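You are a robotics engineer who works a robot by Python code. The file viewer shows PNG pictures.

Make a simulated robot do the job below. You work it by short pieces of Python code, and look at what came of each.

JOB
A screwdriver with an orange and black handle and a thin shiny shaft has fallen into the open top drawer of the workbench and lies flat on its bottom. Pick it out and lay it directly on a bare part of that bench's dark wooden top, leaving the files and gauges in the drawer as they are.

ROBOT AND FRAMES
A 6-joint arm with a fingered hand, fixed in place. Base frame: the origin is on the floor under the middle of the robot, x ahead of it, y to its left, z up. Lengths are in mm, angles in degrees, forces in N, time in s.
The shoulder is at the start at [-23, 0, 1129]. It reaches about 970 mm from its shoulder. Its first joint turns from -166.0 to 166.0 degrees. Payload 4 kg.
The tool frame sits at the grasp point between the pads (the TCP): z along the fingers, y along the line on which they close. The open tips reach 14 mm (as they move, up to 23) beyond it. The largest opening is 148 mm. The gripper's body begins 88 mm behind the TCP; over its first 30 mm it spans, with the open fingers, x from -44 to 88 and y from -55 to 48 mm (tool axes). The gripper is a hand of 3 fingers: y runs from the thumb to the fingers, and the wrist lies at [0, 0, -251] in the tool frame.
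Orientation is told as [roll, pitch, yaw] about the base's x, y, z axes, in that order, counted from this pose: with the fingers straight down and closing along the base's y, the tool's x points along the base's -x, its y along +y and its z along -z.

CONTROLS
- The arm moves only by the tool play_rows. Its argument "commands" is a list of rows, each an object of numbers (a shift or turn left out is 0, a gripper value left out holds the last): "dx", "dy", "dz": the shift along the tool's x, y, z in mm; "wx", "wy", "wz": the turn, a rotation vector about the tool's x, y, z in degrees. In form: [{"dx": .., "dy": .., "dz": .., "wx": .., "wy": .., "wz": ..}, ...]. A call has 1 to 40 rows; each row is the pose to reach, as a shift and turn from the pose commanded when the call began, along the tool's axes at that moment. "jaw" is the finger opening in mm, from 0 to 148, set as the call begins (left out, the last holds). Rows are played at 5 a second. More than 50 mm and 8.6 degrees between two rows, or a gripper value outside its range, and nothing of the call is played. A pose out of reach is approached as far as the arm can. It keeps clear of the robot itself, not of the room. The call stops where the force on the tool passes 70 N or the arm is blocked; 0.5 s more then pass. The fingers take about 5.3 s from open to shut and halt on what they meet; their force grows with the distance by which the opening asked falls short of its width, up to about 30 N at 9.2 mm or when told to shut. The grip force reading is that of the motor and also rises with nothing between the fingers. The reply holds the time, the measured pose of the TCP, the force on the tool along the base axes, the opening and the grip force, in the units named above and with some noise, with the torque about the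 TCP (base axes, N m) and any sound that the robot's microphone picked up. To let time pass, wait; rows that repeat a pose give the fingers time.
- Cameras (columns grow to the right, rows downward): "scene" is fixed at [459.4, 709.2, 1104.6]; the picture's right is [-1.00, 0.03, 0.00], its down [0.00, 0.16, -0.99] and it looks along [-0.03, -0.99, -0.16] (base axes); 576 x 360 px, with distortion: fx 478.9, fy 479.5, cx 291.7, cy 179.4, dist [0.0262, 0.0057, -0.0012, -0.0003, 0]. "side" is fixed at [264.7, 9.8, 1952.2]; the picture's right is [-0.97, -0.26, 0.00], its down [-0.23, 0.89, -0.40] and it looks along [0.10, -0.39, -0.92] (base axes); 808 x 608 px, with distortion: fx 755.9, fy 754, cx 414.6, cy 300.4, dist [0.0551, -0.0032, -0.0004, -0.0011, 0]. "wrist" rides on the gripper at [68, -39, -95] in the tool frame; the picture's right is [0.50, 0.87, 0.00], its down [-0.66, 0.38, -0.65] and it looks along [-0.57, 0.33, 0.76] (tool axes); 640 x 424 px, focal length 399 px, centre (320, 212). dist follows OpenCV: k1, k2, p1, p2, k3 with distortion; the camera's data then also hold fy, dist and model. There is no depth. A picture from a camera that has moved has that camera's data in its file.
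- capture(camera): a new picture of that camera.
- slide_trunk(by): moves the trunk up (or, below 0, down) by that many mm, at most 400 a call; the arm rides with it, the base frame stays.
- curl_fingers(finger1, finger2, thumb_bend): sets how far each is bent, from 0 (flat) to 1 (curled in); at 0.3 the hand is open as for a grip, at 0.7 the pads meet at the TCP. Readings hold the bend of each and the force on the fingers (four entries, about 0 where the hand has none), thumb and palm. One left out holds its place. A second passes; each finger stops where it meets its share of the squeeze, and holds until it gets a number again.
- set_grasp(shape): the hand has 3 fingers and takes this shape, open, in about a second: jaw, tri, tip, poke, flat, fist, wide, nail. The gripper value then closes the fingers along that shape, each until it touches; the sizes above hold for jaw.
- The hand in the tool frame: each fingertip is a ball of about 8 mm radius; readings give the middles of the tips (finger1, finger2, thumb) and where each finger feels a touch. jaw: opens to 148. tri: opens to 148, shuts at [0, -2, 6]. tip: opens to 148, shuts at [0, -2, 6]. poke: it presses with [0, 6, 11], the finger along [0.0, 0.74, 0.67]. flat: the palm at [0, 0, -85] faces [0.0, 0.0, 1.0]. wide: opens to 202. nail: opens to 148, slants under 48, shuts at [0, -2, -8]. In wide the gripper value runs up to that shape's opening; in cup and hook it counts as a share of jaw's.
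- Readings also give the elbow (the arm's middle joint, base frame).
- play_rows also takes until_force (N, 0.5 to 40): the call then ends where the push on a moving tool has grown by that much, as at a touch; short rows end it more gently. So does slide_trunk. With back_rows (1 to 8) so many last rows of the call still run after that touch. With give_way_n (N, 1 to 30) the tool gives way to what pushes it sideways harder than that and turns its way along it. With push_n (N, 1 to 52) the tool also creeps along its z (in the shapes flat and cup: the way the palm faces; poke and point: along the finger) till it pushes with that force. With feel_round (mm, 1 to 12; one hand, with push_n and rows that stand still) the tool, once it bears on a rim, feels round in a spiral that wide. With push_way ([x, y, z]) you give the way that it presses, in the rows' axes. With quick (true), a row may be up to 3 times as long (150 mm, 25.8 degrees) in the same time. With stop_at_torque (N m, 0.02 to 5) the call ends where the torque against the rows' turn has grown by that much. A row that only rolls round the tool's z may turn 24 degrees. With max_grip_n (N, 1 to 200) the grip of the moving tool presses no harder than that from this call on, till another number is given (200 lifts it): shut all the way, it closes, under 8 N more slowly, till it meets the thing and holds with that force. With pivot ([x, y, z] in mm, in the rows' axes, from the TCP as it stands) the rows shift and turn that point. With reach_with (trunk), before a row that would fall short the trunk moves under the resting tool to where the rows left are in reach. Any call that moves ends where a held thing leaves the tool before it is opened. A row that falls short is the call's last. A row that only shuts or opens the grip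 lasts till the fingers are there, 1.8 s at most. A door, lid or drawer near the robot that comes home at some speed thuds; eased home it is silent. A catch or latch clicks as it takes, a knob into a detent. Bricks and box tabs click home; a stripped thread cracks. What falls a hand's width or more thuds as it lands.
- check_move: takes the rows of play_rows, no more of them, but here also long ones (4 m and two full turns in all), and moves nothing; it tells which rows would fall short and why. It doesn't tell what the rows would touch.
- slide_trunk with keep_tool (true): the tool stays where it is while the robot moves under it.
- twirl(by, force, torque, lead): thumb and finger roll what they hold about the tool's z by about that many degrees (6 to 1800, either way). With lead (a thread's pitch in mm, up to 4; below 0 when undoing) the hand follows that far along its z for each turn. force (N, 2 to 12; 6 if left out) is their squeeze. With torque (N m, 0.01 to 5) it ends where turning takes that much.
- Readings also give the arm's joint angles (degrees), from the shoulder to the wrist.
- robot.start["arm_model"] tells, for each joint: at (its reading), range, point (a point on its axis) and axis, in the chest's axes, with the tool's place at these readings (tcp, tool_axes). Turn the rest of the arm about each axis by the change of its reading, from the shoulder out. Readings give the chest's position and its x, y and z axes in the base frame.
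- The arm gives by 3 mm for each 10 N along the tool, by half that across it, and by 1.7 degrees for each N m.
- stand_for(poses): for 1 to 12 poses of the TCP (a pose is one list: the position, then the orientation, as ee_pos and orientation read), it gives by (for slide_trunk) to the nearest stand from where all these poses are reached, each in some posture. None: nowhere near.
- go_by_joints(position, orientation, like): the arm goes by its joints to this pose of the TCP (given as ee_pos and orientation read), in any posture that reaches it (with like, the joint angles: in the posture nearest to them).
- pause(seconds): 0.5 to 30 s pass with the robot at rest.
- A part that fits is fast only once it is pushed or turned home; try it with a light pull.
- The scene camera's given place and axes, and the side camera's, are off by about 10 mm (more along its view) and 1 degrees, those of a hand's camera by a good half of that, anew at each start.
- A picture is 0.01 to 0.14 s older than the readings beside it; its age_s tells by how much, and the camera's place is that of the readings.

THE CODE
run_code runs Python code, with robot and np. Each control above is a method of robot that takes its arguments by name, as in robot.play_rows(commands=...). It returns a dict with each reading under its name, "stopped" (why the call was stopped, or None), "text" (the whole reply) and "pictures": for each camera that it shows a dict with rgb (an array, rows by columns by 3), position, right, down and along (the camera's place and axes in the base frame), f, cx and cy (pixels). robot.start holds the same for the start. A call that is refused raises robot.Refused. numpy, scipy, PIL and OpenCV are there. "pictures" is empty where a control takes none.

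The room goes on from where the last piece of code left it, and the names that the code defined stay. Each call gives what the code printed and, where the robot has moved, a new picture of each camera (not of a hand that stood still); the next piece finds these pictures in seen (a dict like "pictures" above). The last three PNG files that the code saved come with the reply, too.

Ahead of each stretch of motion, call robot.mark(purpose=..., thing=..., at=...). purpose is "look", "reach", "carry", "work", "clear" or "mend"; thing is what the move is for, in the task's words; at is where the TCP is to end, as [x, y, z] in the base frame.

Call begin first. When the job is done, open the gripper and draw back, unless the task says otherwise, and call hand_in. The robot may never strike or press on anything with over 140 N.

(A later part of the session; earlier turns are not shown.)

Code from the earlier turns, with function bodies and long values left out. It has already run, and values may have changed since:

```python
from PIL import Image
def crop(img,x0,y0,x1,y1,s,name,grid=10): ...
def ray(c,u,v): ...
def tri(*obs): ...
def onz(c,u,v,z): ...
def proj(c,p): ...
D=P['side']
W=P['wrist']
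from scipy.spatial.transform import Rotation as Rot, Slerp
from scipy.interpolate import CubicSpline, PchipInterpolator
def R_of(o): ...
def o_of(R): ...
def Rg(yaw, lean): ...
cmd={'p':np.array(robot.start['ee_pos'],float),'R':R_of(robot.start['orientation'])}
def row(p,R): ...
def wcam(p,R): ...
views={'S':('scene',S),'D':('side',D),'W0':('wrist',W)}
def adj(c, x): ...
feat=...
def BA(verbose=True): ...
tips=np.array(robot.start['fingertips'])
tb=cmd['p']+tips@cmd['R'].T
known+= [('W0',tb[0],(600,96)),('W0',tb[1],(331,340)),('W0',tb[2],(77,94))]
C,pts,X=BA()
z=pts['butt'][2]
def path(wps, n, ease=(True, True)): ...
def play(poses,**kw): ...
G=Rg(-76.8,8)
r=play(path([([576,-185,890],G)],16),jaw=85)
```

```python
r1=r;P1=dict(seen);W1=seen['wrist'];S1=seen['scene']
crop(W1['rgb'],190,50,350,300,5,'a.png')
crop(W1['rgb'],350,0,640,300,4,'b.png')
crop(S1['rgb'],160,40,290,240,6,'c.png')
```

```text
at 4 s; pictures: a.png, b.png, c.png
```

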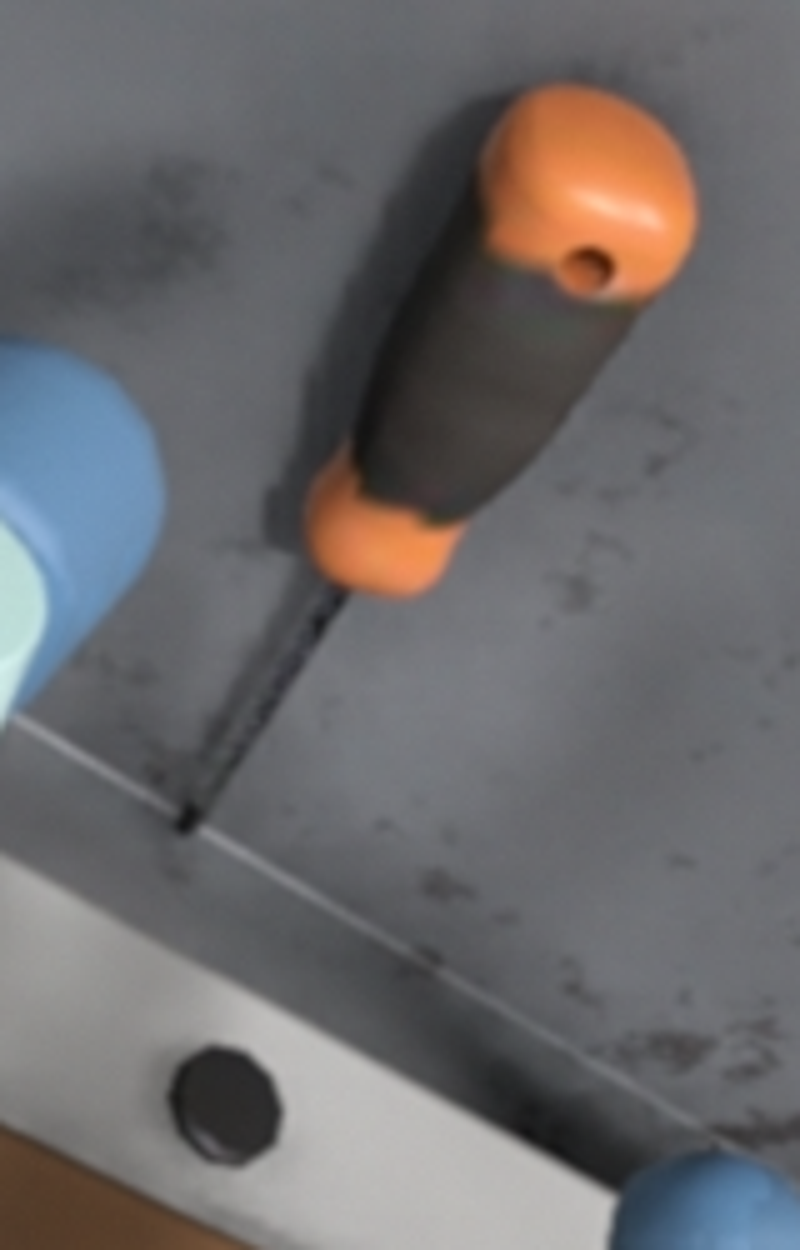

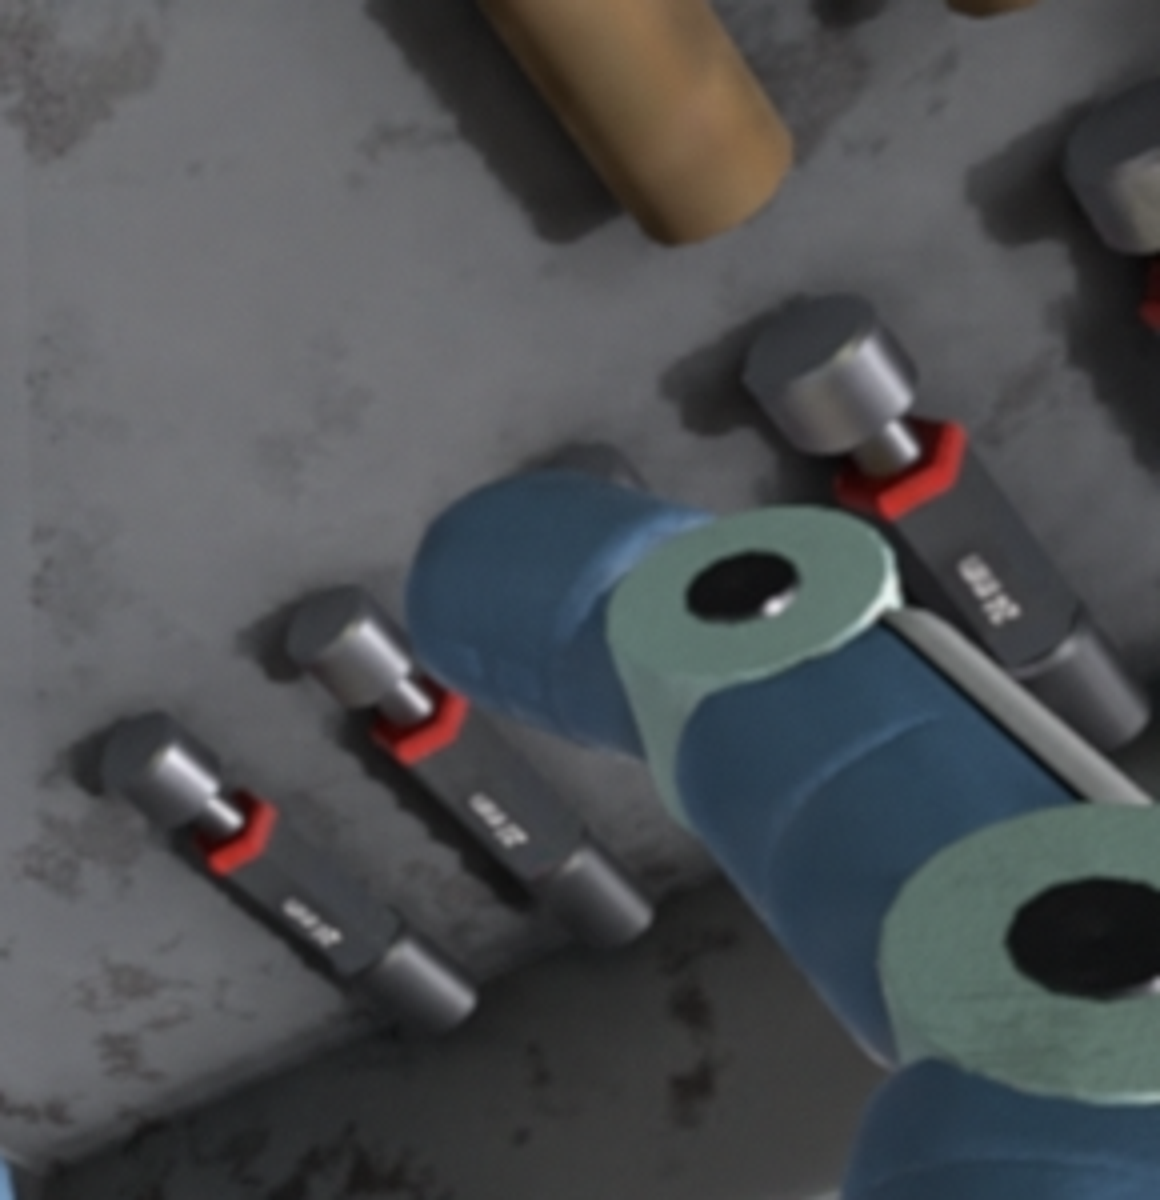

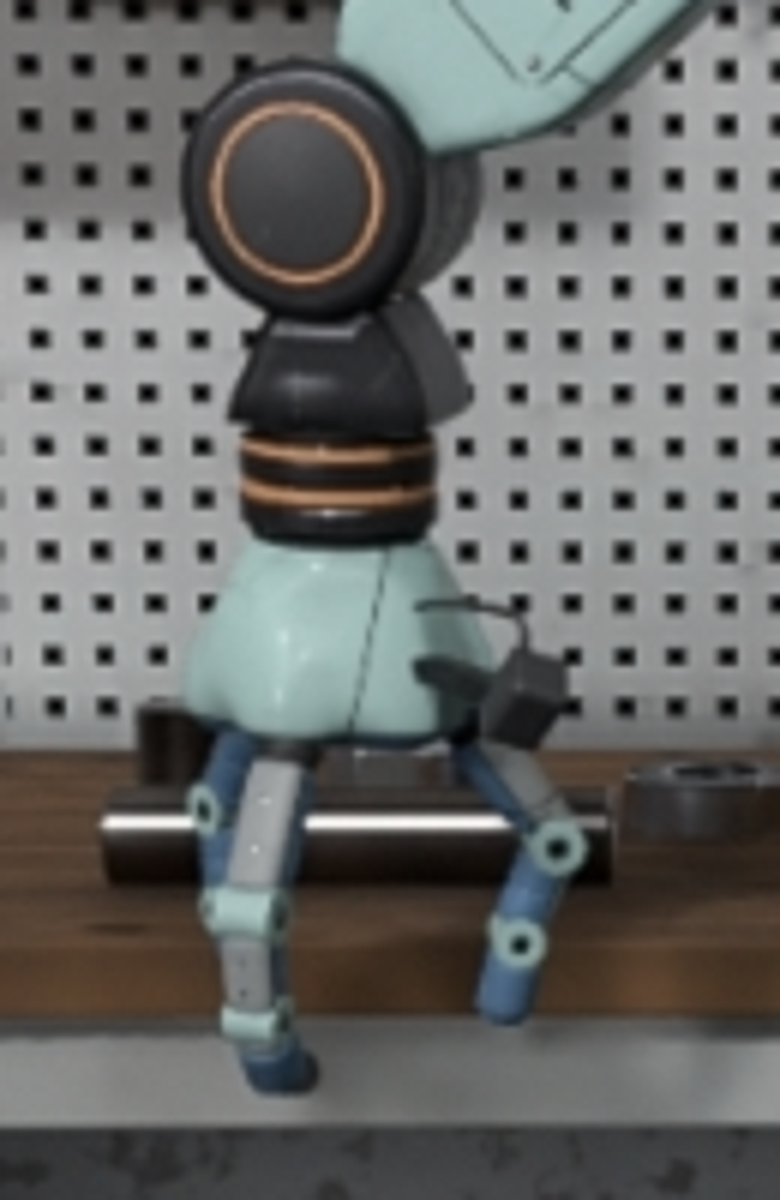

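```python
views['W1']=('wrist',W1)
feat['hole']={'W1':(307.2,104.2),'D':(255.4,403.6),'S':(211.7,276.7)}
feat['tip']={'W1':(226.8,216),'S':(207.1,260)}
feat['lock']={'W1':(235.2,270.6),'S':(209.5,218.7)}
feat['g1']['W1']=(408,207);feat['g2']['W1']=(455,179)
feat['g4']={'W1':(575,115.5),'D':(138,457.3)}
feat['l1']={'W1':(428,230.5),'D':(158.7,363.3)}
feat['l2']={'W1':(474.7,205),'D':(146.7,392),'W0':(7.5,85.2)}
feat['l4']={'W1':(597.5,147.5),'D':(118.7,451.3)}
feat['l5']={'W0':(126.7,139.2),'D':(105.3,483.7)}
def tipsb(r): return np.array(r['ee_pos'])+np.array(r['fingertips'])@R_of(r['orientation']).T
t1=tipsb(r1)
known+=[('S',t1[2],(243.8,206.7)),('S',t1[0],(205,218)),('W1',t1[2],(193,146)),('W1',t1[0],(481,149)),('W1',t1[1],(332.5,300))]
C,pts,X=BA()
c=C['W1']
for z in (700,705,710):
    print(z,'butt',onz(c,190+600/5,50+150/5,z),'front',onz(c,190+375/5,50+540/5,z),'shaft',onz(c,190+335/5,50+600/5,z),'tip',onz(c,226.8,216,z))
    for a,b in [((485,195),(665,285)),((410,305),(590,385)),((365,395),(520,470)),((345,450),(470,525))]:
        pa=onz(c,190+a[0]/5,50+a[1]/5,z);pb=onz(c,190+b[0]/5,50+b[1]/5,z);print('   ',pa,pb,(pa+pb)/2,np.linalg.norm(pa-pb).round(1))
def ony(c,u,v,y):
    o,r=ray(c,u,v);return (o+r*(y-o[1])/r[1]).round(1)
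print([onz(C['D'],u,v,878) for u,v in [(200,319.5),(330,353)]])
print([ony(C['S'],209,v,-318) for v in (196,209,228)])
crop(W1['rgb'],0,150,500,424,2,'a.png')
```

```text
cost 18.37600890240556
[[ 1.640e+00  1.435e+01  3.280e+00 -3.000e-01 -1.200e-01  5.000e-02]
 [-2.740e+00  3.760e+00 -3.930e+00 -3.300e-01  6.200e-01  1.000e-02]
 [-3.550e+00 -6.070e+00 -9.810e+00  3.800e-01 -8.000e-01 -3.900e-01]]
butt [ 592.9 -247.3  707.4] [1.8 2.6 3.2] {'S': [0.2, 0.0], 'D': [-0.1, -0.0]}
FL [ 898.9 -324.9  878.4] [2.9 3.  2.4] {'S': [0.5, 0.2], 'D': [-0.4, -0.0]}
FR [ -79.8 -313.2  879.1] [3.5 4.  2.6] {'S': [0.3, 0.4], 'D': [-0.1, -0.2]}
BL [ 897.3 -877.3  877.9] [4.5 6.  2.9] {'S': [-0.7, -0.7], 'D': [0.4, 0.1]}
brass [ 366.5 -656.7  905.9] [2.7 5.1 4.2] {'S': [0.2, 0.0], 'D': [-0.1, -0.0]}
ring [ 456.9 -578.   901.8] [2.4 4.4 3.8] {'S': [0.4, 0.1], 'D': [-0.2, -0.1]}
cyl [ 695.2 -629.5  926.2] [3.2 4.6 3.7] {'S': [-0.1, -0.0], 'D': [0.1, 0.0]}
g1 [ 751.4 -279.1  701.6] [2.4 2.4 2.8] {'S': [0.6, 0.7], 'D': [0.8, -0.4], 'W1': [0.7, 0.4]}
g2 [ 751.3 -225.8  700.3] [2.3 2.  2.6] {'S': [-0.0, 0.5], 'D': [0.7, -0.1], 'W0': [-0.3, -0.3], 'W1': [0.7, 0.3]}
g5 [757.5 -69.6 695. ] [5.  2.  8.4] {'W0': [-0.2, -0.2], 'D': [-0.2, 0.2]}
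f1 [ 683.7 -123.1  693.2] [4.3 2.4 8.5] {'W0': [0.0, 0.0], 'D': [0.0, -0.0]}
f2 [684.9 -72.1 686. ] [4.9 2.  9.8] {'W0': [-0.2, -0.3], 'D': [-0.3, 0.3]}
hole [ 597.5 -252.8  721.7] [1.3 2.1 3.1] {'W1': [0.3, -0.2], 'D': [-0.1, -0.7], 'S': [0.7, -0.1]}
tip [ 636.8 -435.7  695.1] [2.6 6.8 5.1] {'W1': [-0.1, -0.1], 'S': [-0.3, -0.1]}
lock [ 612.  -327.1  828.2] [2.5 5.4 3.5] {'W1': [-0.1, -0.2], 'S': [-0.5, -0.3]}
g4 [ 757.7 -123.9  697.9] [3.9 1.5 4.8] {'W1': [0.1, -0.1], 'D': [0.0, -0.2]}
l1 [ 782.1 -280.   711.4] [3.6 2.8 4.1] {'W1': [-0.1, 0.0], 'D': [-0.1, 0.1]}
l2 [ 782.  -227.7  709.3] [3.6 2.3 4. ] {'W1': [-0.4, -0.3], 'D': [0.2, 0.3], 'W0': [-0.2, 0.9]}
l4 [ 785.9 -123.6  711.8] [3.7 1.5 4. ] {'W1': [0.0, -0.0], 'D': [0.0, -0.0]}
l5 [789.3 -70.8 702. ] [5.  2.  7.8] {'W0': [-0.2, -0.2], 'D': [-0.1, 0.2]}
S [0.3 0.1]
S [0.2 0.3]
S [-0.5  0.3]
D [-0.2  0.4]
W0 [-5.7 -1. ]
W0 [-0.7  3.6]
W0 [-1.8 -1. ]
S [-1.3 -0.4]
S [-0.1 -0.6]
W1 [3.1 0.5]
W1 [ 1.1 -1.5]
W1 [ 1.9 -0.5]
700 butt [ 592.5 -247.6  700. ] front [ 614.9 -334.9  700. ] shaft [ 618.4 -352.2  700. ] tip [ 634.9 -430.3  700. ]
    [ 584.9 -266.1  700. ] [ 615.4 -257.7  700. ] [ 600.15 -261.9   700.  ] 31.6
    [ 588.8 -290.5  700. ] [ 619.8 -280.9  700. ] [ 604.3 -285.7  700. ] 32.5
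    [ 594.3 -310.3  700. ] [ 623.1 -303.2  700. ] [ 608.7  -306.75  700.  ] 29.7
    [ 598.9 -322.3  700. ] [ 624.7 -319.3  700. ] [ 611.8 -320.8  700. ] 26.0
705 butt [ 591.  -245.2  705. ] front [ 613.  -330.9  705. ] shaft [ 616.5 -347.9  705. ] tip [ 632.6 -424.6  705. ]
    [ 583.5 -263.4  705. ] [ 613.5 -255.1  705. ] [ 598.5  -259.25  705.  ] 31.1
    [ 587.4 -287.3  705. ] [ 617.8 -277.8  705. ] [ 602.6  -282.55  705.  ] 31.8
    [ 592.8 -306.8  705. ] [ 621.  -299.8  705. ] [ 606.9 -303.3  705. ] 29.1
    [ 597.3 -318.6  705. ] [ 622.7 -315.6  705. ] [ 610.  -317.1  705. ] 25.6
710 butt [ 589.5 -242.8  710. ] front [ 611.1 -326.9  710. ] shaft [ 614.5 -343.6  710. ] tip [ 630.4 -418.8  710. ]
    [ 582.2 -260.6  710. ] [ 611.6 -252.5  710. ] [ 596.9  -256.55  710.  ] 30.5
    [ 586.  -284.1  710. ] [ 615.8 -274.8  710. ] [ 600.9  -279.45  710.  ] 31.2
    [ 591.3 -303.2  710. ] [ 619.  -296.3  710. ] [ 605.15 -299.75  710.  ] 28.5
    [ 595.7 -314.8  710. ] [ 620.6 -311.9  710. ] [ 608.15 -313.35  710.  ] 25.1
[array([ 679.7, -321.7,  878. ]), array([ 473.2, -319.9,  878. ])]
[array([ 609.2, -318. ,  880.5]), array([ 610.1, -318. ,  851.6]), array([ 611.4, -318. ,  808.8])]
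at 4 s; pictures: a.png
```

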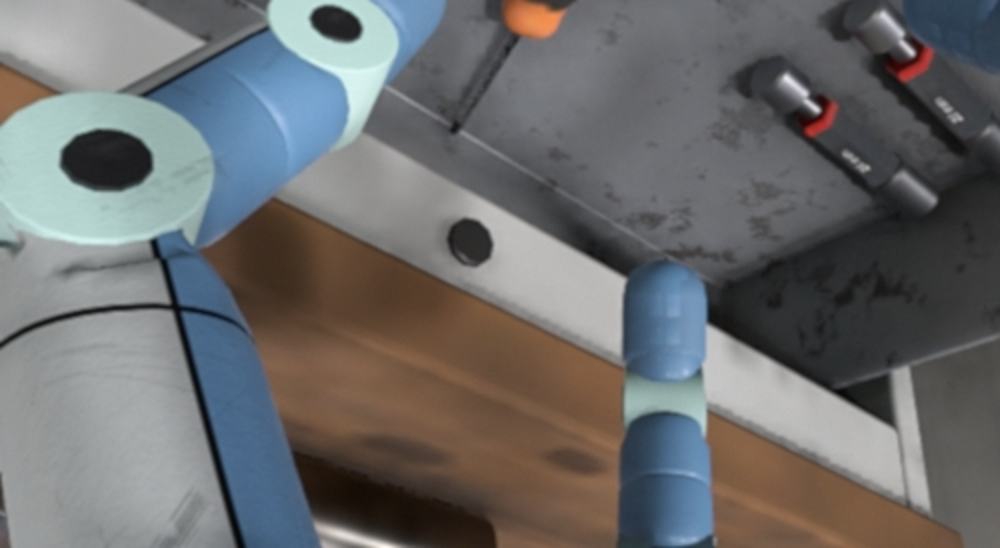

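```python
G=Rg(-76.7,6)
robot.mark(purpose='reach',thing='screwdriver',at=[609,-277,709])
r2=play(path([([603,-253,765],G)],8),jaw=80)
```

```text
time_s: 5.7
ee_pos: [602.6, -251.9, 764.8]
orientation: [0.0, -6.1, -76.8]
wrist_force: [0.6, 1.7, 0.3]
wrist_torque: [0.01, -0.01, 0.0]
grip_width: 79.3
grasp_force: 0.0
shape: jaw
bend: [0.49, 0.49, 0.48]
finger forces: [0.1, 0.0, 0.0, 0.1, 0.0, 0.0]
fingertips: [[40.9, 23.6, 6.3], [-41.0, 23.8, 5.8], [-0.4, -48.2, 5.7]]
joint angles: [19.8, 65.7, 0.0, 56.7, -3.6, 47.3, -30.4]
elbow: [323.1, -119.3, 1207.5]
joints allow a turn about the tool's z of: [200.0, -140.0]
trunk travel left (down, up): [-278.0, 39.0]
chest position: [-53.0, -0.4, 1133.2]
chest axes: [[0.9917, 0.0, -0.1289], [0.0, 1.0, 0.0001], [0.1289, -0.0001, 0.9917]]
at 6 s; pictures: scene, wrist, side
```

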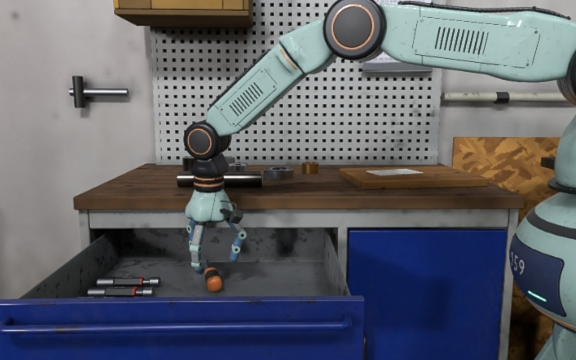

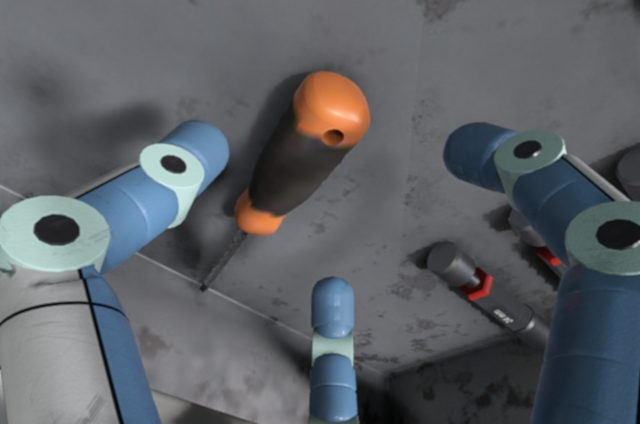

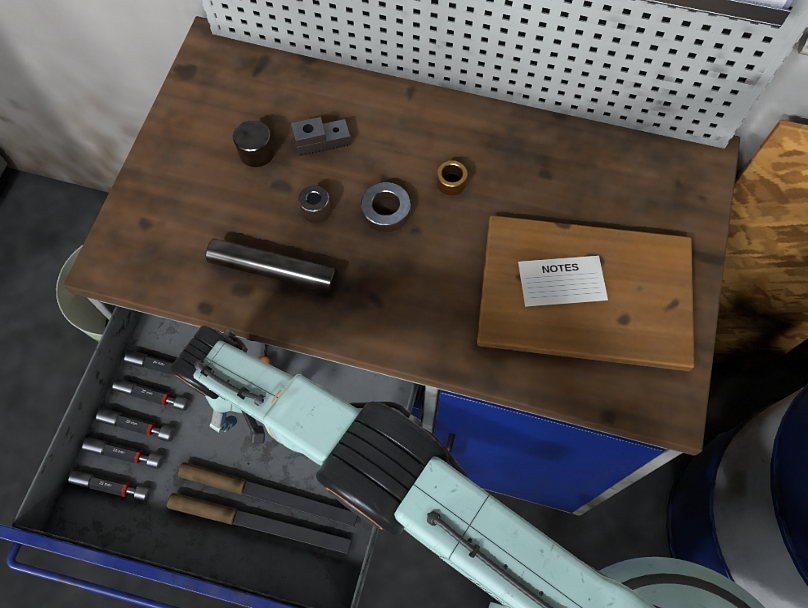

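```python
P2=dict(seen);W2=seen['wrist'];views['W2']=('wrist',W2)
c=adj(W2,X[12:18])
for n in ['hole','tip','g1','l1']: print(n,proj(c,pts[n]).round(1))
t2=tipsb(r2);print(t2,proj(c,t2),proj(C['S'],t2),proj(C['D'],t2))
crop(W2['rgb'],180,55,400,305,4,'a.png')
crop(W2['rgb'],410,220,570,360,5,'b.png')
crop(seen['scene']['rgb'],170,180,270,300,8,'c.png')
```

```text
hole [[334.2 140.6]]
tip [[203.  291.8]]
g1 [[477.4 286.2]]
l1 [[504.8 318.7]]
[[ 616.44266518 -207.56877756  754.18947043]
 [ 635.22129307 -286.75602098  763.38966685]
 [ 555.90263337 -263.88344033  759.17477935]] [[477.95364511 154.79255506]
 [337.56379656 299.32658059]
 [205.5095647  153.74004751]] [[199.31231123 269.44374324]
 [196.36929083 252.45511623]
 [232.48187793 257.40629894]] [[230.80914996 421.05535827]
 [235.60639059 370.93321057]
 [277.74860474 396.47398683]]
at 6 s; pictures: a.png, b.png, c.png
```

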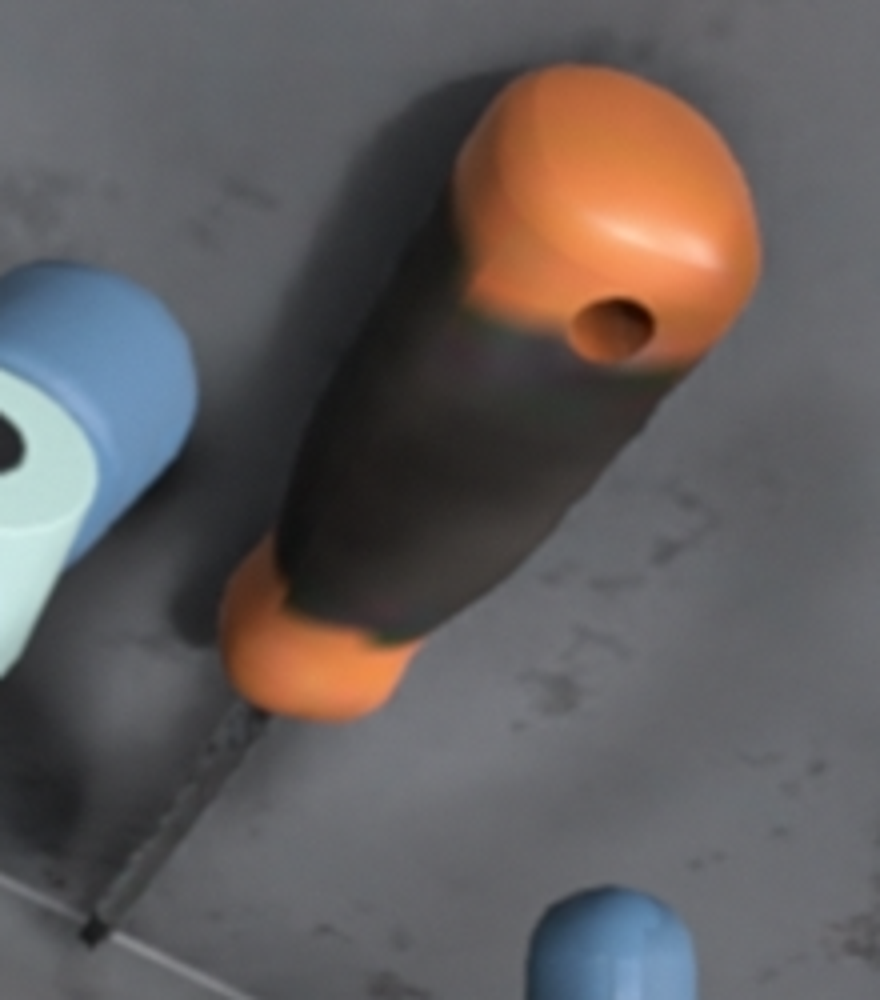

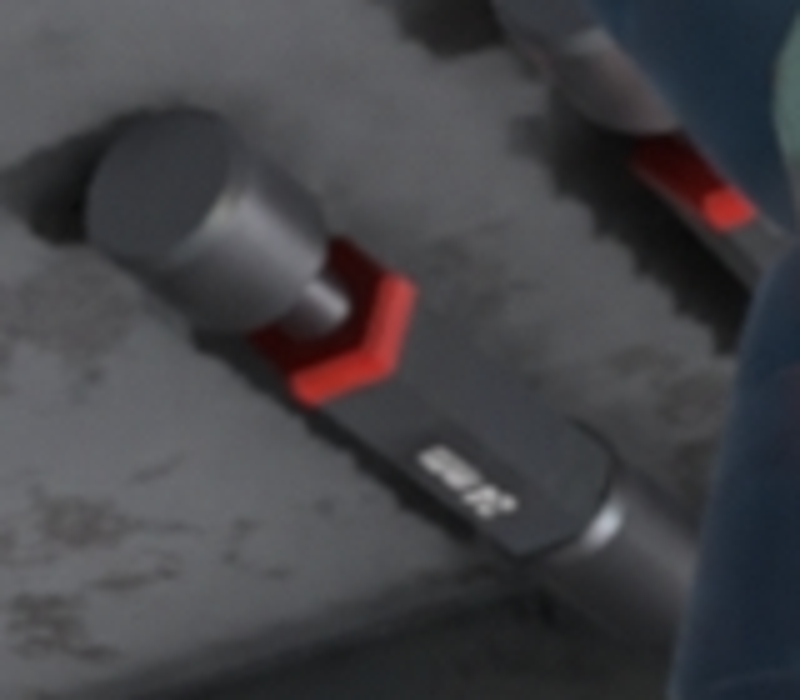

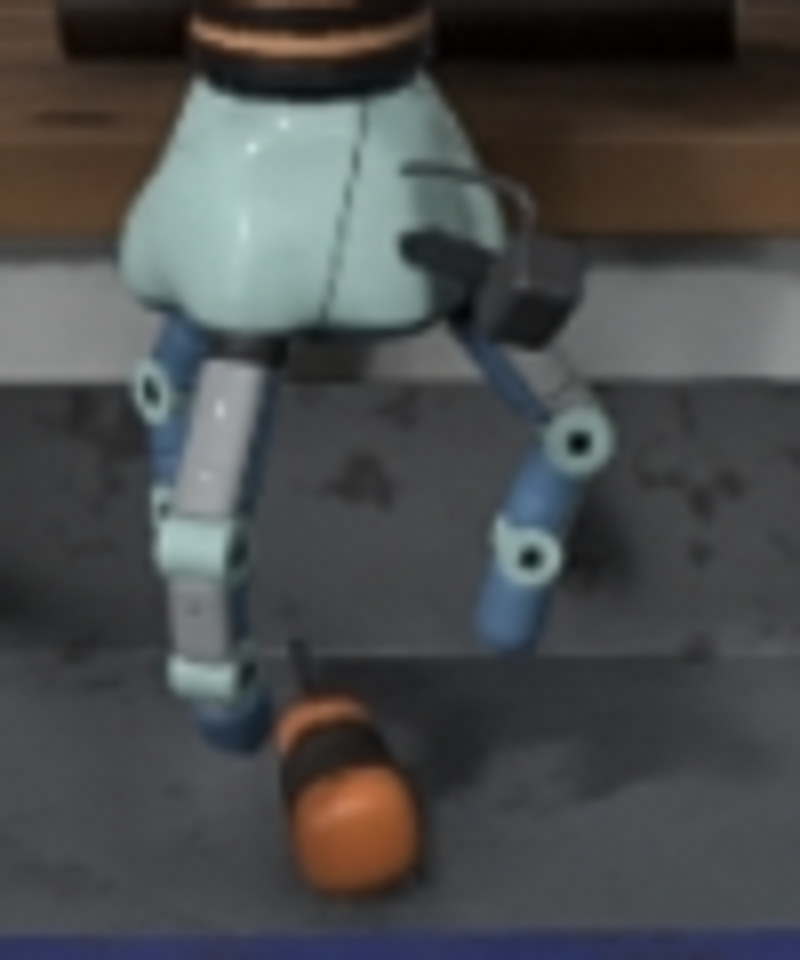

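```python
feat['hole']['W2']=(180+613/4,55+331/4);feat['tip']['W2']=(180+89/4,55+940/4)
feat['l1']['W2']=(410+467/5,220+483/5)
feat['m1']={'W2':(180+560/4,55+697/4),'W1':(190+576/5,50+596/5)}
feat['m2']={'W2':(180+817/4,55+767/4),'W1':(190+707/5,50+751/5)}
known+=[('S',t2[2],(170+505/8,180+627/8)),('S',t2[0],(170+235/8,180+720/8))]
C,pts,X=BA()
c=C['W2']
for z in (700,705):
    print(z,'butt',onz(c,180+625/4,55+160/4,z),'front',onz(c,180+318/4,55+635/4,z),'shaft',onz(c,180+250/4,55+715/4,z))
    for a,b in [((452,185),(700,360)),((375,305),(600,485)),((305,445),(500,585)),((272,535),(420,640))]:
        pa=onz(c,180+a[0]/4,55+a[1]/4,z);pb=onz(c,180+b[0]/4,55+b[1]/4,z);print('   ',pa,pb,(pa+pb)/2,np.linalg.norm(pa-pb).round(1))
```

```text
cost 207.90963339873932
[[ 3.85 13.89  5.09 -0.31 -0.29 -0.14]
 [-6.18  0.59 -1.62 -0.51  0.7  -0.46]
 [-5.68 -4.01 -9.85  1.07 -0.06 -0.76]]
butt [ 591.7 -244.6  708.4] [1.7 2.3 2.8] {'S': [0.5, 0.1], 'D': [-0.4, -0.1]}
FL [ 896.9 -319.5  878.8] [2.4 2.6 2.1] {'S': [0.6, -0.1], 'D': [-0.5, -0.0]}
FR [ -78.8 -316.2  880. ] [3.3 3.8 2.3] {'S': [0.2, 0.7], 'D': [-0.1, -0.2]}
BL [ 898.1 -868.5  878.2] [4.  4.9 2.6] {'S': [-0.9, -0.9], 'D': [0.5, 0.1]}
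brass [ 369.4 -654.5  906.8] [2.5 4.5 3.9] {'S': [-0.0, -0.0], 'D': [0.0, 0.0]}
ring [ 458.9 -575.4  902.5] [2.3 3.8 3.5] {'S': [0.2, 0.0], 'D': [-0.1, -0.0]}
cyl [ 696.5 -624.5  926.3] [2.9 3.9 3.5] {'S': [-0.3, -0.1], 'D': [0.2, 0.0]}
g1 [ 749.4 -274.1  702.2] [2.  2.  2.4] {'S': [0.7, 1.1], 'D': [0.5, 0.1], 'W1': [0.4, 0.8]}
g2 [ 748.7 -221.1  700.9] [1.9 1.6 2.3] {'S': [0.4, 0.9], 'D': [0.6, 0.5], 'W0': [-0.7, 0.4], 'W1': [0.3, 0.1]}
g5 [757.4 -67.  686.8] [5.  1.8 8.5] {'W0': [-0.1, -0.1], 'D': [-0.1, 0.1]}
f1 [ 682.2 -121.1  688.9] [4.2 2.3 8.6] {'W0': [0.1, 0.3], 'D': [0.3, -0.2]}
f2 [684.  -70.3 679.3] [ 4.8  1.9 10. ] {'W0': [-0.0, -0.0], 'D': [-0.0, 0.0]}
hole [ 596.4 -251.9  721.4] [1.2 1.4 2.5] {'W1': [-1.5, 0.3], 'D': [0.2, -1.6], 'S': [1.1, 0.2], 'W2': [1.2, -0.3]}
tip [ 635.7 -428.5  696.2] [2.  5.1 3.4] {'W1': [-1.1, -0.6], 'S': [-0.1, 0.4], 'W2': [0.7, 0.5]}
lock [ 611.7 -323.   829. ] [2.2 4.8 3.2] {'W1': [-0.1, -0.1], 'S': [-0.4, -0.3]}
g4 [ 753.9 -119.7  700. ] [3.6 1.2 4.6] {'W1': [-0.0, 0.0], 'D': [-0.0, 0.1]}
l1 [ 782.4 -277.4  708.4] [2.4 1.5 1.9] {'W1': [-1.5, 0.2], 'D': [-0.5, -0.5], 'W2': [0.9, -0.4]}
l2 [ 779.6 -222.8  709.1] [3.4 2.  3.9] {'W1': [-0.8, -0.6], 'D': [0.2, 0.9], 'W0': [-0.7, 1.6]}
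l4 [ 782.1 -119.2  713.5] [3.5 1.2 3.8] {'W1': [-0.1, 0.1], 'D': [-0.0, 0.4]}
l5 [789.5 -67.9 693.5] [5.  1.8 7.9] {'W0': [-0.1, -0.1], 'D': [-0.1, 0.2]}
m1 [ 655.4 -325.2  685.7] [4.1 5.1 6.3] {'W2': [0.6, -0.3], 'W1': [-1.0, 0.4]}
m2 [ 715.7 -330.9  665.3] [4.9 4.4 5.7] {'W2': [-8.6, 6.1], 'W1': [12.6, -8.7]}
S [0.4 0.2]
S [-0.1  0.1]
S [-0.3  0.3]
D [-0.5  0.1]
W0 [-5.8 -0.4]
W0 [-2.1  4.6]
W0 [ 0.7 -5.6]
S [-1.2 -0.4]
S [-0.1 -0.7]
W1 [ 5.3 -2.3]
W1 [ 2.2 -1.8]
W1 [ 1.3 -0.3]
S [-0.6 -0.9]
S [-0.2 -0.6]
700 butt [ 591.5 -247.   700. ] front [ 613.2 -329.6  700. ] shaft [ 616.6 -350.8  700. ]
    [ 580.4 -262.6  700. ] [ 615.9 -258.9  700. ] [ 598.15 -260.75  700.  ] 35.7
    [ 584.2 -280.8  700. ] [ 621.2 -281.   700. ] [ 602.7 -280.9  700. ] 37.0
    [ 591.2 -303.4  700. ] [ 624.3 -303.4  700. ] [ 607.75 -303.4   700.  ] 33.1
    [ 597.4 -318.9  700. ] [ 623.7 -319.6  700. ] [ 610.55 -319.25  700.  ] 26.3
705 butt [ 589.7 -245.   705. ] front [ 610.7 -324.9  705. ] shaft [ 614.  -345.5  705. ]
    [ 579. -260.  705.] [ 613.3 -256.4  705. ] [ 596.15 -258.2   705.  ] 34.5
    [ 582.7 -277.6  705. ] [ 618.5 -277.9  705. ] [ 600.6  -277.75  705.  ] 35.8
    [ 589.4 -299.6  705. ] [ 621.4 -299.5  705. ] [ 605.4  -299.55  705.  ] 32.0
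    [ 595.4 -314.6  705. ] [ 620.9 -315.2  705. ] [ 608.15 -314.9   705.  ] 25.5
at 6 s; pictures: none, as the robot has not moved
```

```python
feat.pop('m2');C,pts,X=BA(False)
print({n:pts[n].round(1) for n in ['hole','tip','m1','lock','FL','FR']})
robot.mark(purpose='reach',thing='screwdriver',at=[609,-277,708])
r3=play(path([([609,-277,708],G)],8),until_force=4)
```

```text
{'hole': array([ 597.2, -253. ,  720.6]), 'tip': array([ 636.9, -437.3,  693.2]), 'm1': array([ 657.5, -330. ,  683.1]), 'lock': array([ 612.1, -327. ,  828.3]), 'FL': array([ 898.8, -324.7,  878.5]), 'FR': array([ -79.7, -313.7,  879.1])}
time_s: 8.9
ee_pos: [608.9, -276.1, 710.8]
orientation: [0.1, -6.0, -76.7]
wrist_force: [-0.8, 0.5, 2.3]
wrist_torque: [0.12, -0.02, 0.02]
grip_width: 79.3
grasp_force: 0.0
shape: jaw
bend: [0.49, 0.49, 0.48]
finger forces: [2.4, 0.1, 0.0, 0.0, 0.0, 0.0]
fingertips: [[40.9, 23.6, 6.3], [-41.0, 23.8, 5.8], [-0.4, -48.2, 5.7]]
touch: [[44.1, 20.0, 14.9], -, -]
joint angles: [21.4, 75.8, 0.0, 44.8, -3.0, 49.0, -32.5]
elbow: [329.9, -136.5, 1138.5]
joints allow a turn about the tool's z of: [200.0, -140.0]
trunk travel left (down, up): [-278.0, 39.0]
chest position: [-53.2, -0.2, 1133.2]
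chest axes: [[0.9917, 0.0, -0.1287], [0.0, 1.0, -0.0001], [0.1287, 0.0001, 0.9917]]
at 9 s; pictures: scene, wrist, side
```

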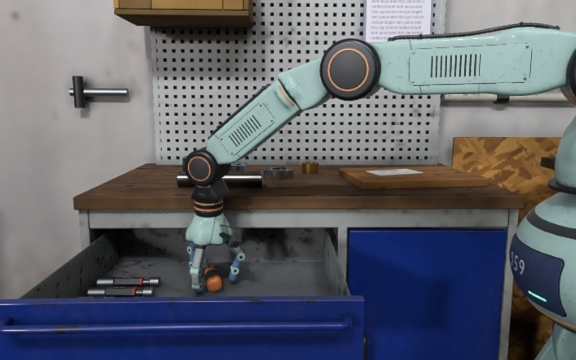

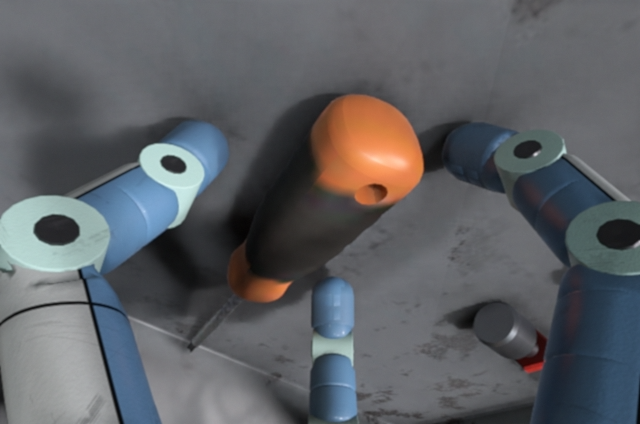

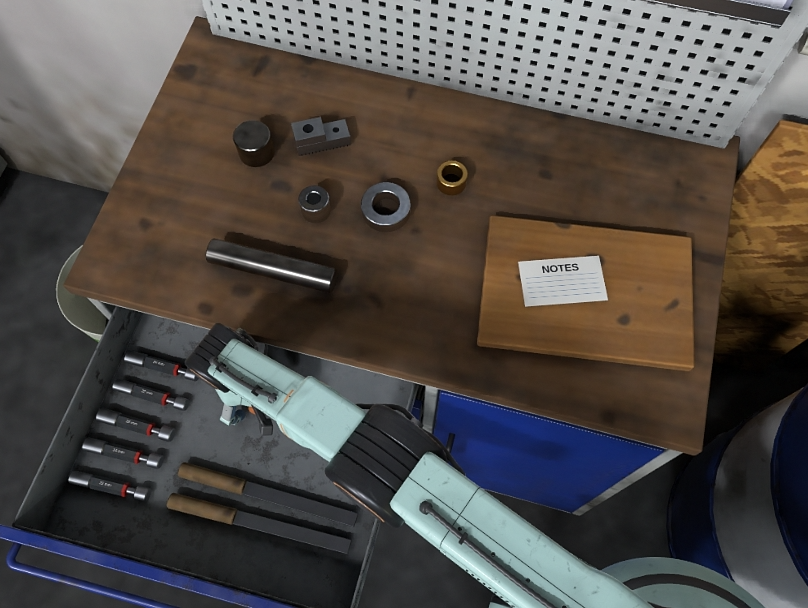

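```python
W3=seen['wrist'];P3=dict(seen)
print(r3['stopped'],proj(adj(W3,X[12:18]),[pts['hole'],pts['tip']]))
robot.mark(purpose='reach',thing='screwdriver',at=[609,-277,709])
r4=play([([609,-277,709],G)]*8,jaw=0,max_grip_n=18)
```

```text
None [[367.16912405 187.35752613]
 [187.52806956 345.74808565]]
time_s: 11.0
ee_pos: [607.6, -276.8, 710.4]
orientation: [0.0, -6.1, -76.8]
wrist_force: [0.1, 0.7, 0.9]
mean force: [-0.19, -0.14, 0.1]
wrist_torque: [-0.01, 0.04, -0.02]
grip_width: 42.6
grasp_force: 12.0
shape: jaw
bend: [0.61, 0.59, 0.57]
finger forces: [0.9, 0.4, 0.0, 0.1, 0.7, 0.0]
fingertips: [[19.9, 12.3, 5.7], [-25.3, 13.9, 5.5], [0.2, -33.4, 5.2]]
touch: [[17.1, 6.1, 6.1], [-24.2, 7.7, 6.3], [0.5, -26.5, 7.4]]
joint angles: [21.3, 75.5, 0.0, 45.2, -3.2, 48.9, -32.3]
elbow: [327.2, -136.7, 1137.8]
joints allow a turn about the tool's z of: [200.0, -140.0]
trunk travel left (down, up): [-278.0, 39.0]
chest position: [-53.0, -0.2, 1133.2]
chest axes: [[0.9917, 0.0, -0.1289], [0.0, 1.0, -0.0001], [0.1289, 0.0001, 0.9917]]
at 11 s; pictures: scene, wrist, side
```

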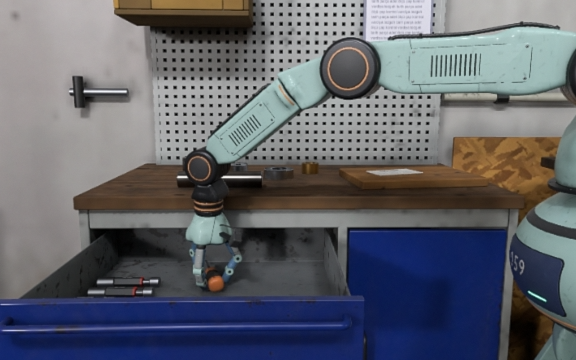

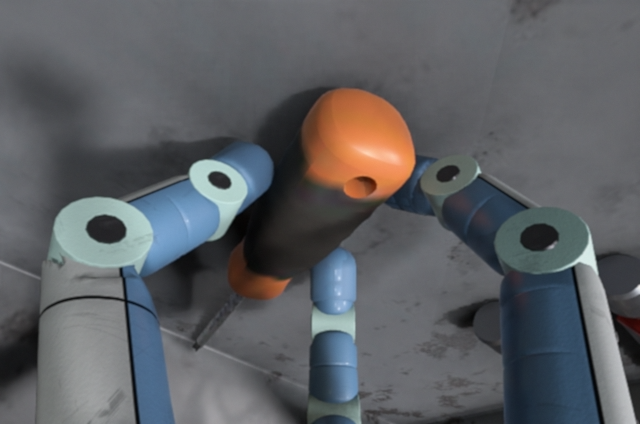

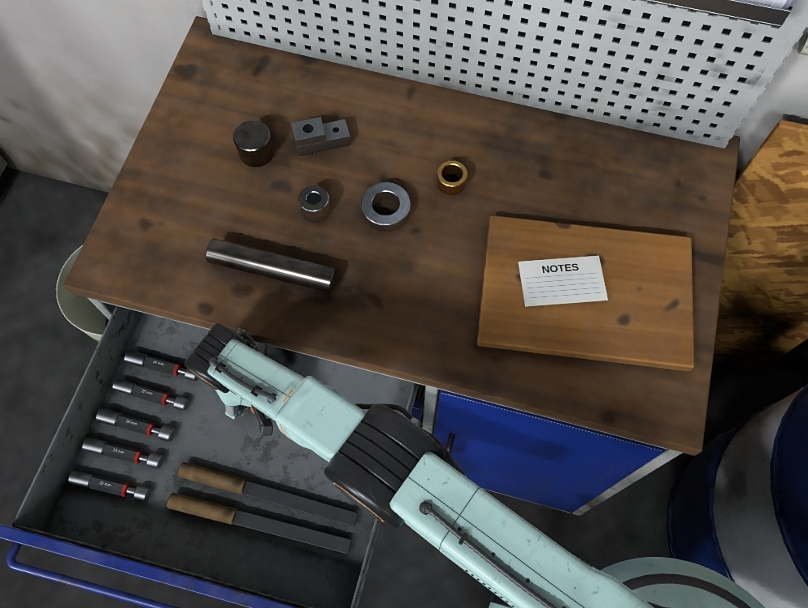

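```python
r5=robot.pause(seconds=0.5);print(r5['text'])
```

```text
time_s: 11.5
ee_pos: [607.5, -276.6, 710.0]
orientation: [0.1, -6.1, -76.7]
wrist_force: [0.6, 1.0, 0.1]
mean force: [0.14, 0.57, 0.39]
wrist_torque: [0.02, -0.03, 0.08]
grip_width: 39.4
grasp_force: 16.7
shape: jaw
bend: [0.71, 0.7, 0.57]
finger forces: [11.6, 7.6, 0.1, 0.0, 18.1, 0.1]
fingertips: [[7.3, 10.7, 0.6], [-8.9, 11.5, -1.0], [-0.2, -30.7, 4.7]]
touch: [[7.3, 4.4, 1.3], [-9.0, 5.2, 5.4], [-0.6, -25.8, 4.8]]
joint angles: [21.3, 75.5, 0.0, 45.2, -3.1, 48.9, -32.4]
elbow: [327.2, -136.7, 1137.8]
trunk travel left (down, up): [-278.0, 39.0]
chest position: [-53.0, -0.2, 1133.1]
chest axes: [[0.9917, 0.0, -0.1289], [0.0, 1.0, -0.0001], [0.1289, 0.0001, 0.9917]]
at 11 s; pictures: scene, wrist, side
```

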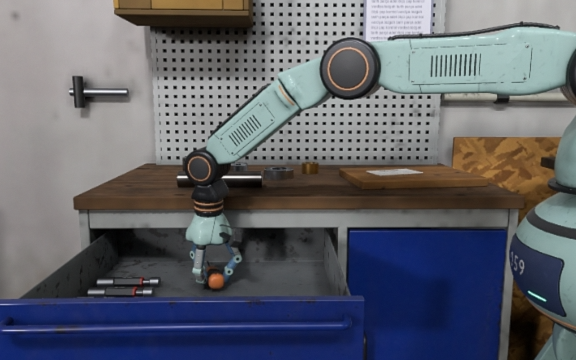

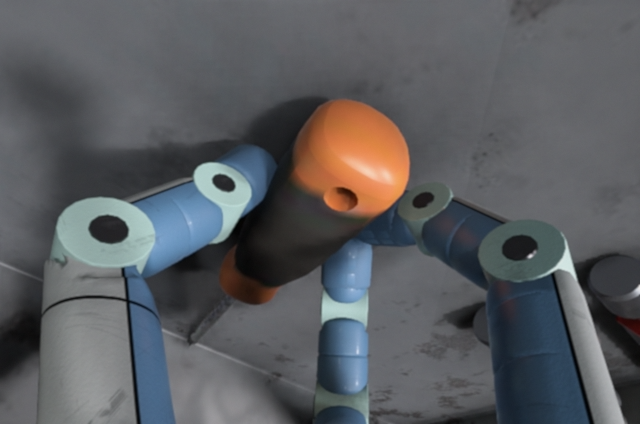

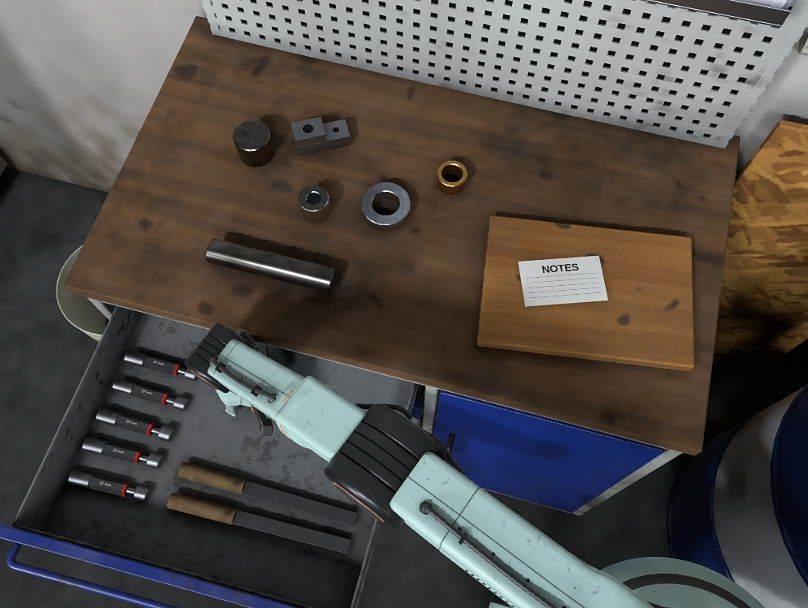

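```python
W5=seen['wrist']
Dc=C['D']
for n,(u,v,z) in dict(barR1=(335,269,895),barR2=(331,292,895),boardFL=(478,346,880),boardBL=(490,217,897),edge1=(300,343,879),edge2=(450,383,879),drawerfront1=(100,552,805),drawerfront2=(260,598,805)).items(): print(n,onz(Dc,u,v,z))
robot.mark(purpose='carry',thing='screwdriver',at=[385,-420,898])
r6=play(path([([605,-265,730],G),([596,-228,755],G)],6))
```

```text
barR1 [ 503.2 -448.6  895. ]
barR2 [ 497.7 -409.6  895. ]
boardFL [ 260.6 -386.9  880. ]
boardBL [ 290.4 -599.7  897. ]
edge1 [ 521.4 -323.5  879. ]
edge2 [ 287.9 -319.9  879. ]
drawerfront1 [713.3  25.9 805. ]
drawerfront2 [473.9  28.7 805. ]
time_s: 13.1
ee_pos: [595.4, -226.8, 755.9]
orientation: [0.1, -6.2, -76.7]
wrist_force: [0.3, -0.2, -0.8]
wrist_torque: [0.06, 0.03, -0.01]
grip_width: 38.7
grasp_force: 17.8
shape: jaw
bend: [0.7, 0.68, 0.56]
finger forces: [12.8, 9.4, 0.1, 0.1, 22.7, 0.1]
fingertips: [[7.0, 7.9, 1.1], [-13.0, 8.1, 1.9], [0.2, -32.3, 5.8]]
touch: [[8.0, 2.2, 1.4], [-11.7, 3.2, 4.5], [0.3, -28.2, 5.6]]
joint angles: [17.8, 64.2, 0.0, 61.9, -4.3, 43.7, -27.9]
elbow: [325.1, -109.6, 1213.2]
joints allow a turn about the tool's z of: [200.0, -140.0]
trunk travel left (down, up): [-278.0, 39.0]
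chest position: [-53.0, -0.2, 1133.2]
chest axes: [[0.9917, 0.0, -0.1289], [0.0, 1.0, -0.0001], [0.1289, 0.0001, 0.9917]]
at 13 s; pictures: scene, wrist, side
```

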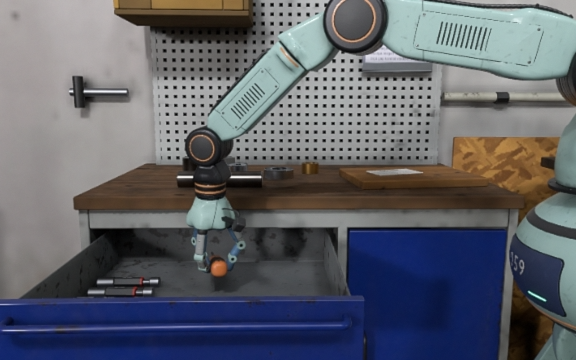

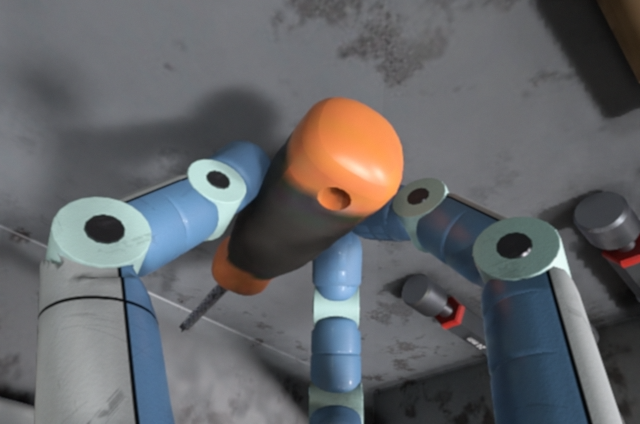

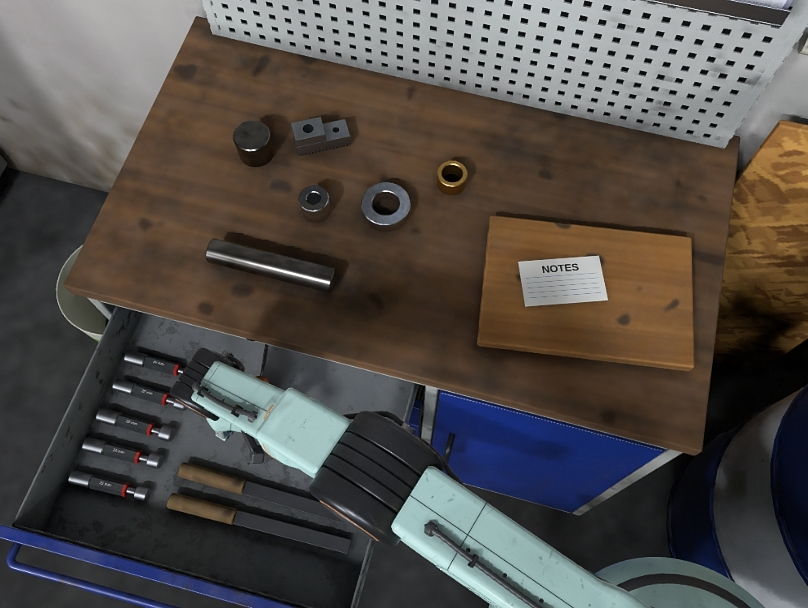

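```python
W6=seen['wrist']
Gp=Rg(-90,6)
wps=[([578,-160,772],G),([555,-122,825],Rg(-78,6)),([520,-125,905],Rg(-80,6)),([470,-205,950],Rg(-84,6)),([400,-360,950],Rg(-89,6)),([375,-413,920],Gp)]
pp=path(wps,26)
def dbox(p): # distance to the bench top + rail block
    return np.hypot(max(p[1]+319,0),max(p[2]-880,805-p[2],0))
line=np.array([[x,-12,4-x*0.16] for x in np.linspace(-165,45,30)])
prev=cmd['p']
for p,R in pp:
    q=p+line@R.T
    print(p.round(),q[0].round(),round(min(dbox(a) for a in q)),round(np.linalg.norm(p-prev)));prev=p
print(robot.check_move(commands=[row(*a) for a in pp])['text'])
```

```text
[ 595. -225.  755.] [ 622. -391.  742.] 59 3
[ 594. -217.  755.] [ 621. -383.  742.] 59 8
[ 591. -205.  757.] [ 618. -371.  744.] 58 13
[ 588. -190.  760.] [ 614. -355.  747.] 56 16
[ 583. -173.  766.] [ 610. -339.  753.] 51 18
[ 577. -157.  774.] [ 603. -322.  761.] 44 19
[ 569. -139.  790.] [ 594. -304.  777.] 32 25
[ 560. -124.  814.] [ 583. -290.  801.] 29 29
[ 549. -122.  839.] [ 571. -288.  826.] 31 28
[ 537. -123.  870.] [ 557. -289.  857.] 30 33
[ 524. -124.  899.] [ 542. -291.  886.] 28 31
[ 509. -133.  919.] [ 524. -300.  906.] 32 26
[ 493. -158.  937.] [ 504. -326.  924.] 44 35
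[ 477. -191.  948.] [ 485. -358.  935.] 55 38
[ 463. -219.  950.] [ 467. -387.  937.] 57 32
[ 449. -247.  950.] [ 451. -415.  937.] 57 31
[ 437. -276.  950.] [ 435. -444.  937.] 57 31
[ 425. -303.  950.] [ 421. -471.  937.] 57 30
[ 414. -328.  950.] [ 408. -496.  937.] 57 27
[ 404. -350.  950.] [ 396. -518.  937.] 57 24
[ 396. -369.  949.] [ 386. -536.  936.] 56 21
[ 389. -384.  942.] [ 378. -552.  929.] 49 18
[ 383. -397.  933.] [ 372. -564.  920.] 40 16
[ 379. -406.  926.] [ 367. -573.  913.] 33 12
[ 376. -411.  921.] [ 364. -578.  908.] 28 8
[ 375. -413.  920.] [ 363. -580.  907.] 27 3
every row is in reach
fingertips at the last pose, as now bent (base frame): [[382.0, -404.0, 919.0], [382.0, -424.0, 920.0], [341.0, -412.0, 915.0]]
at 13 s; pictures: scene, wrist, side
```

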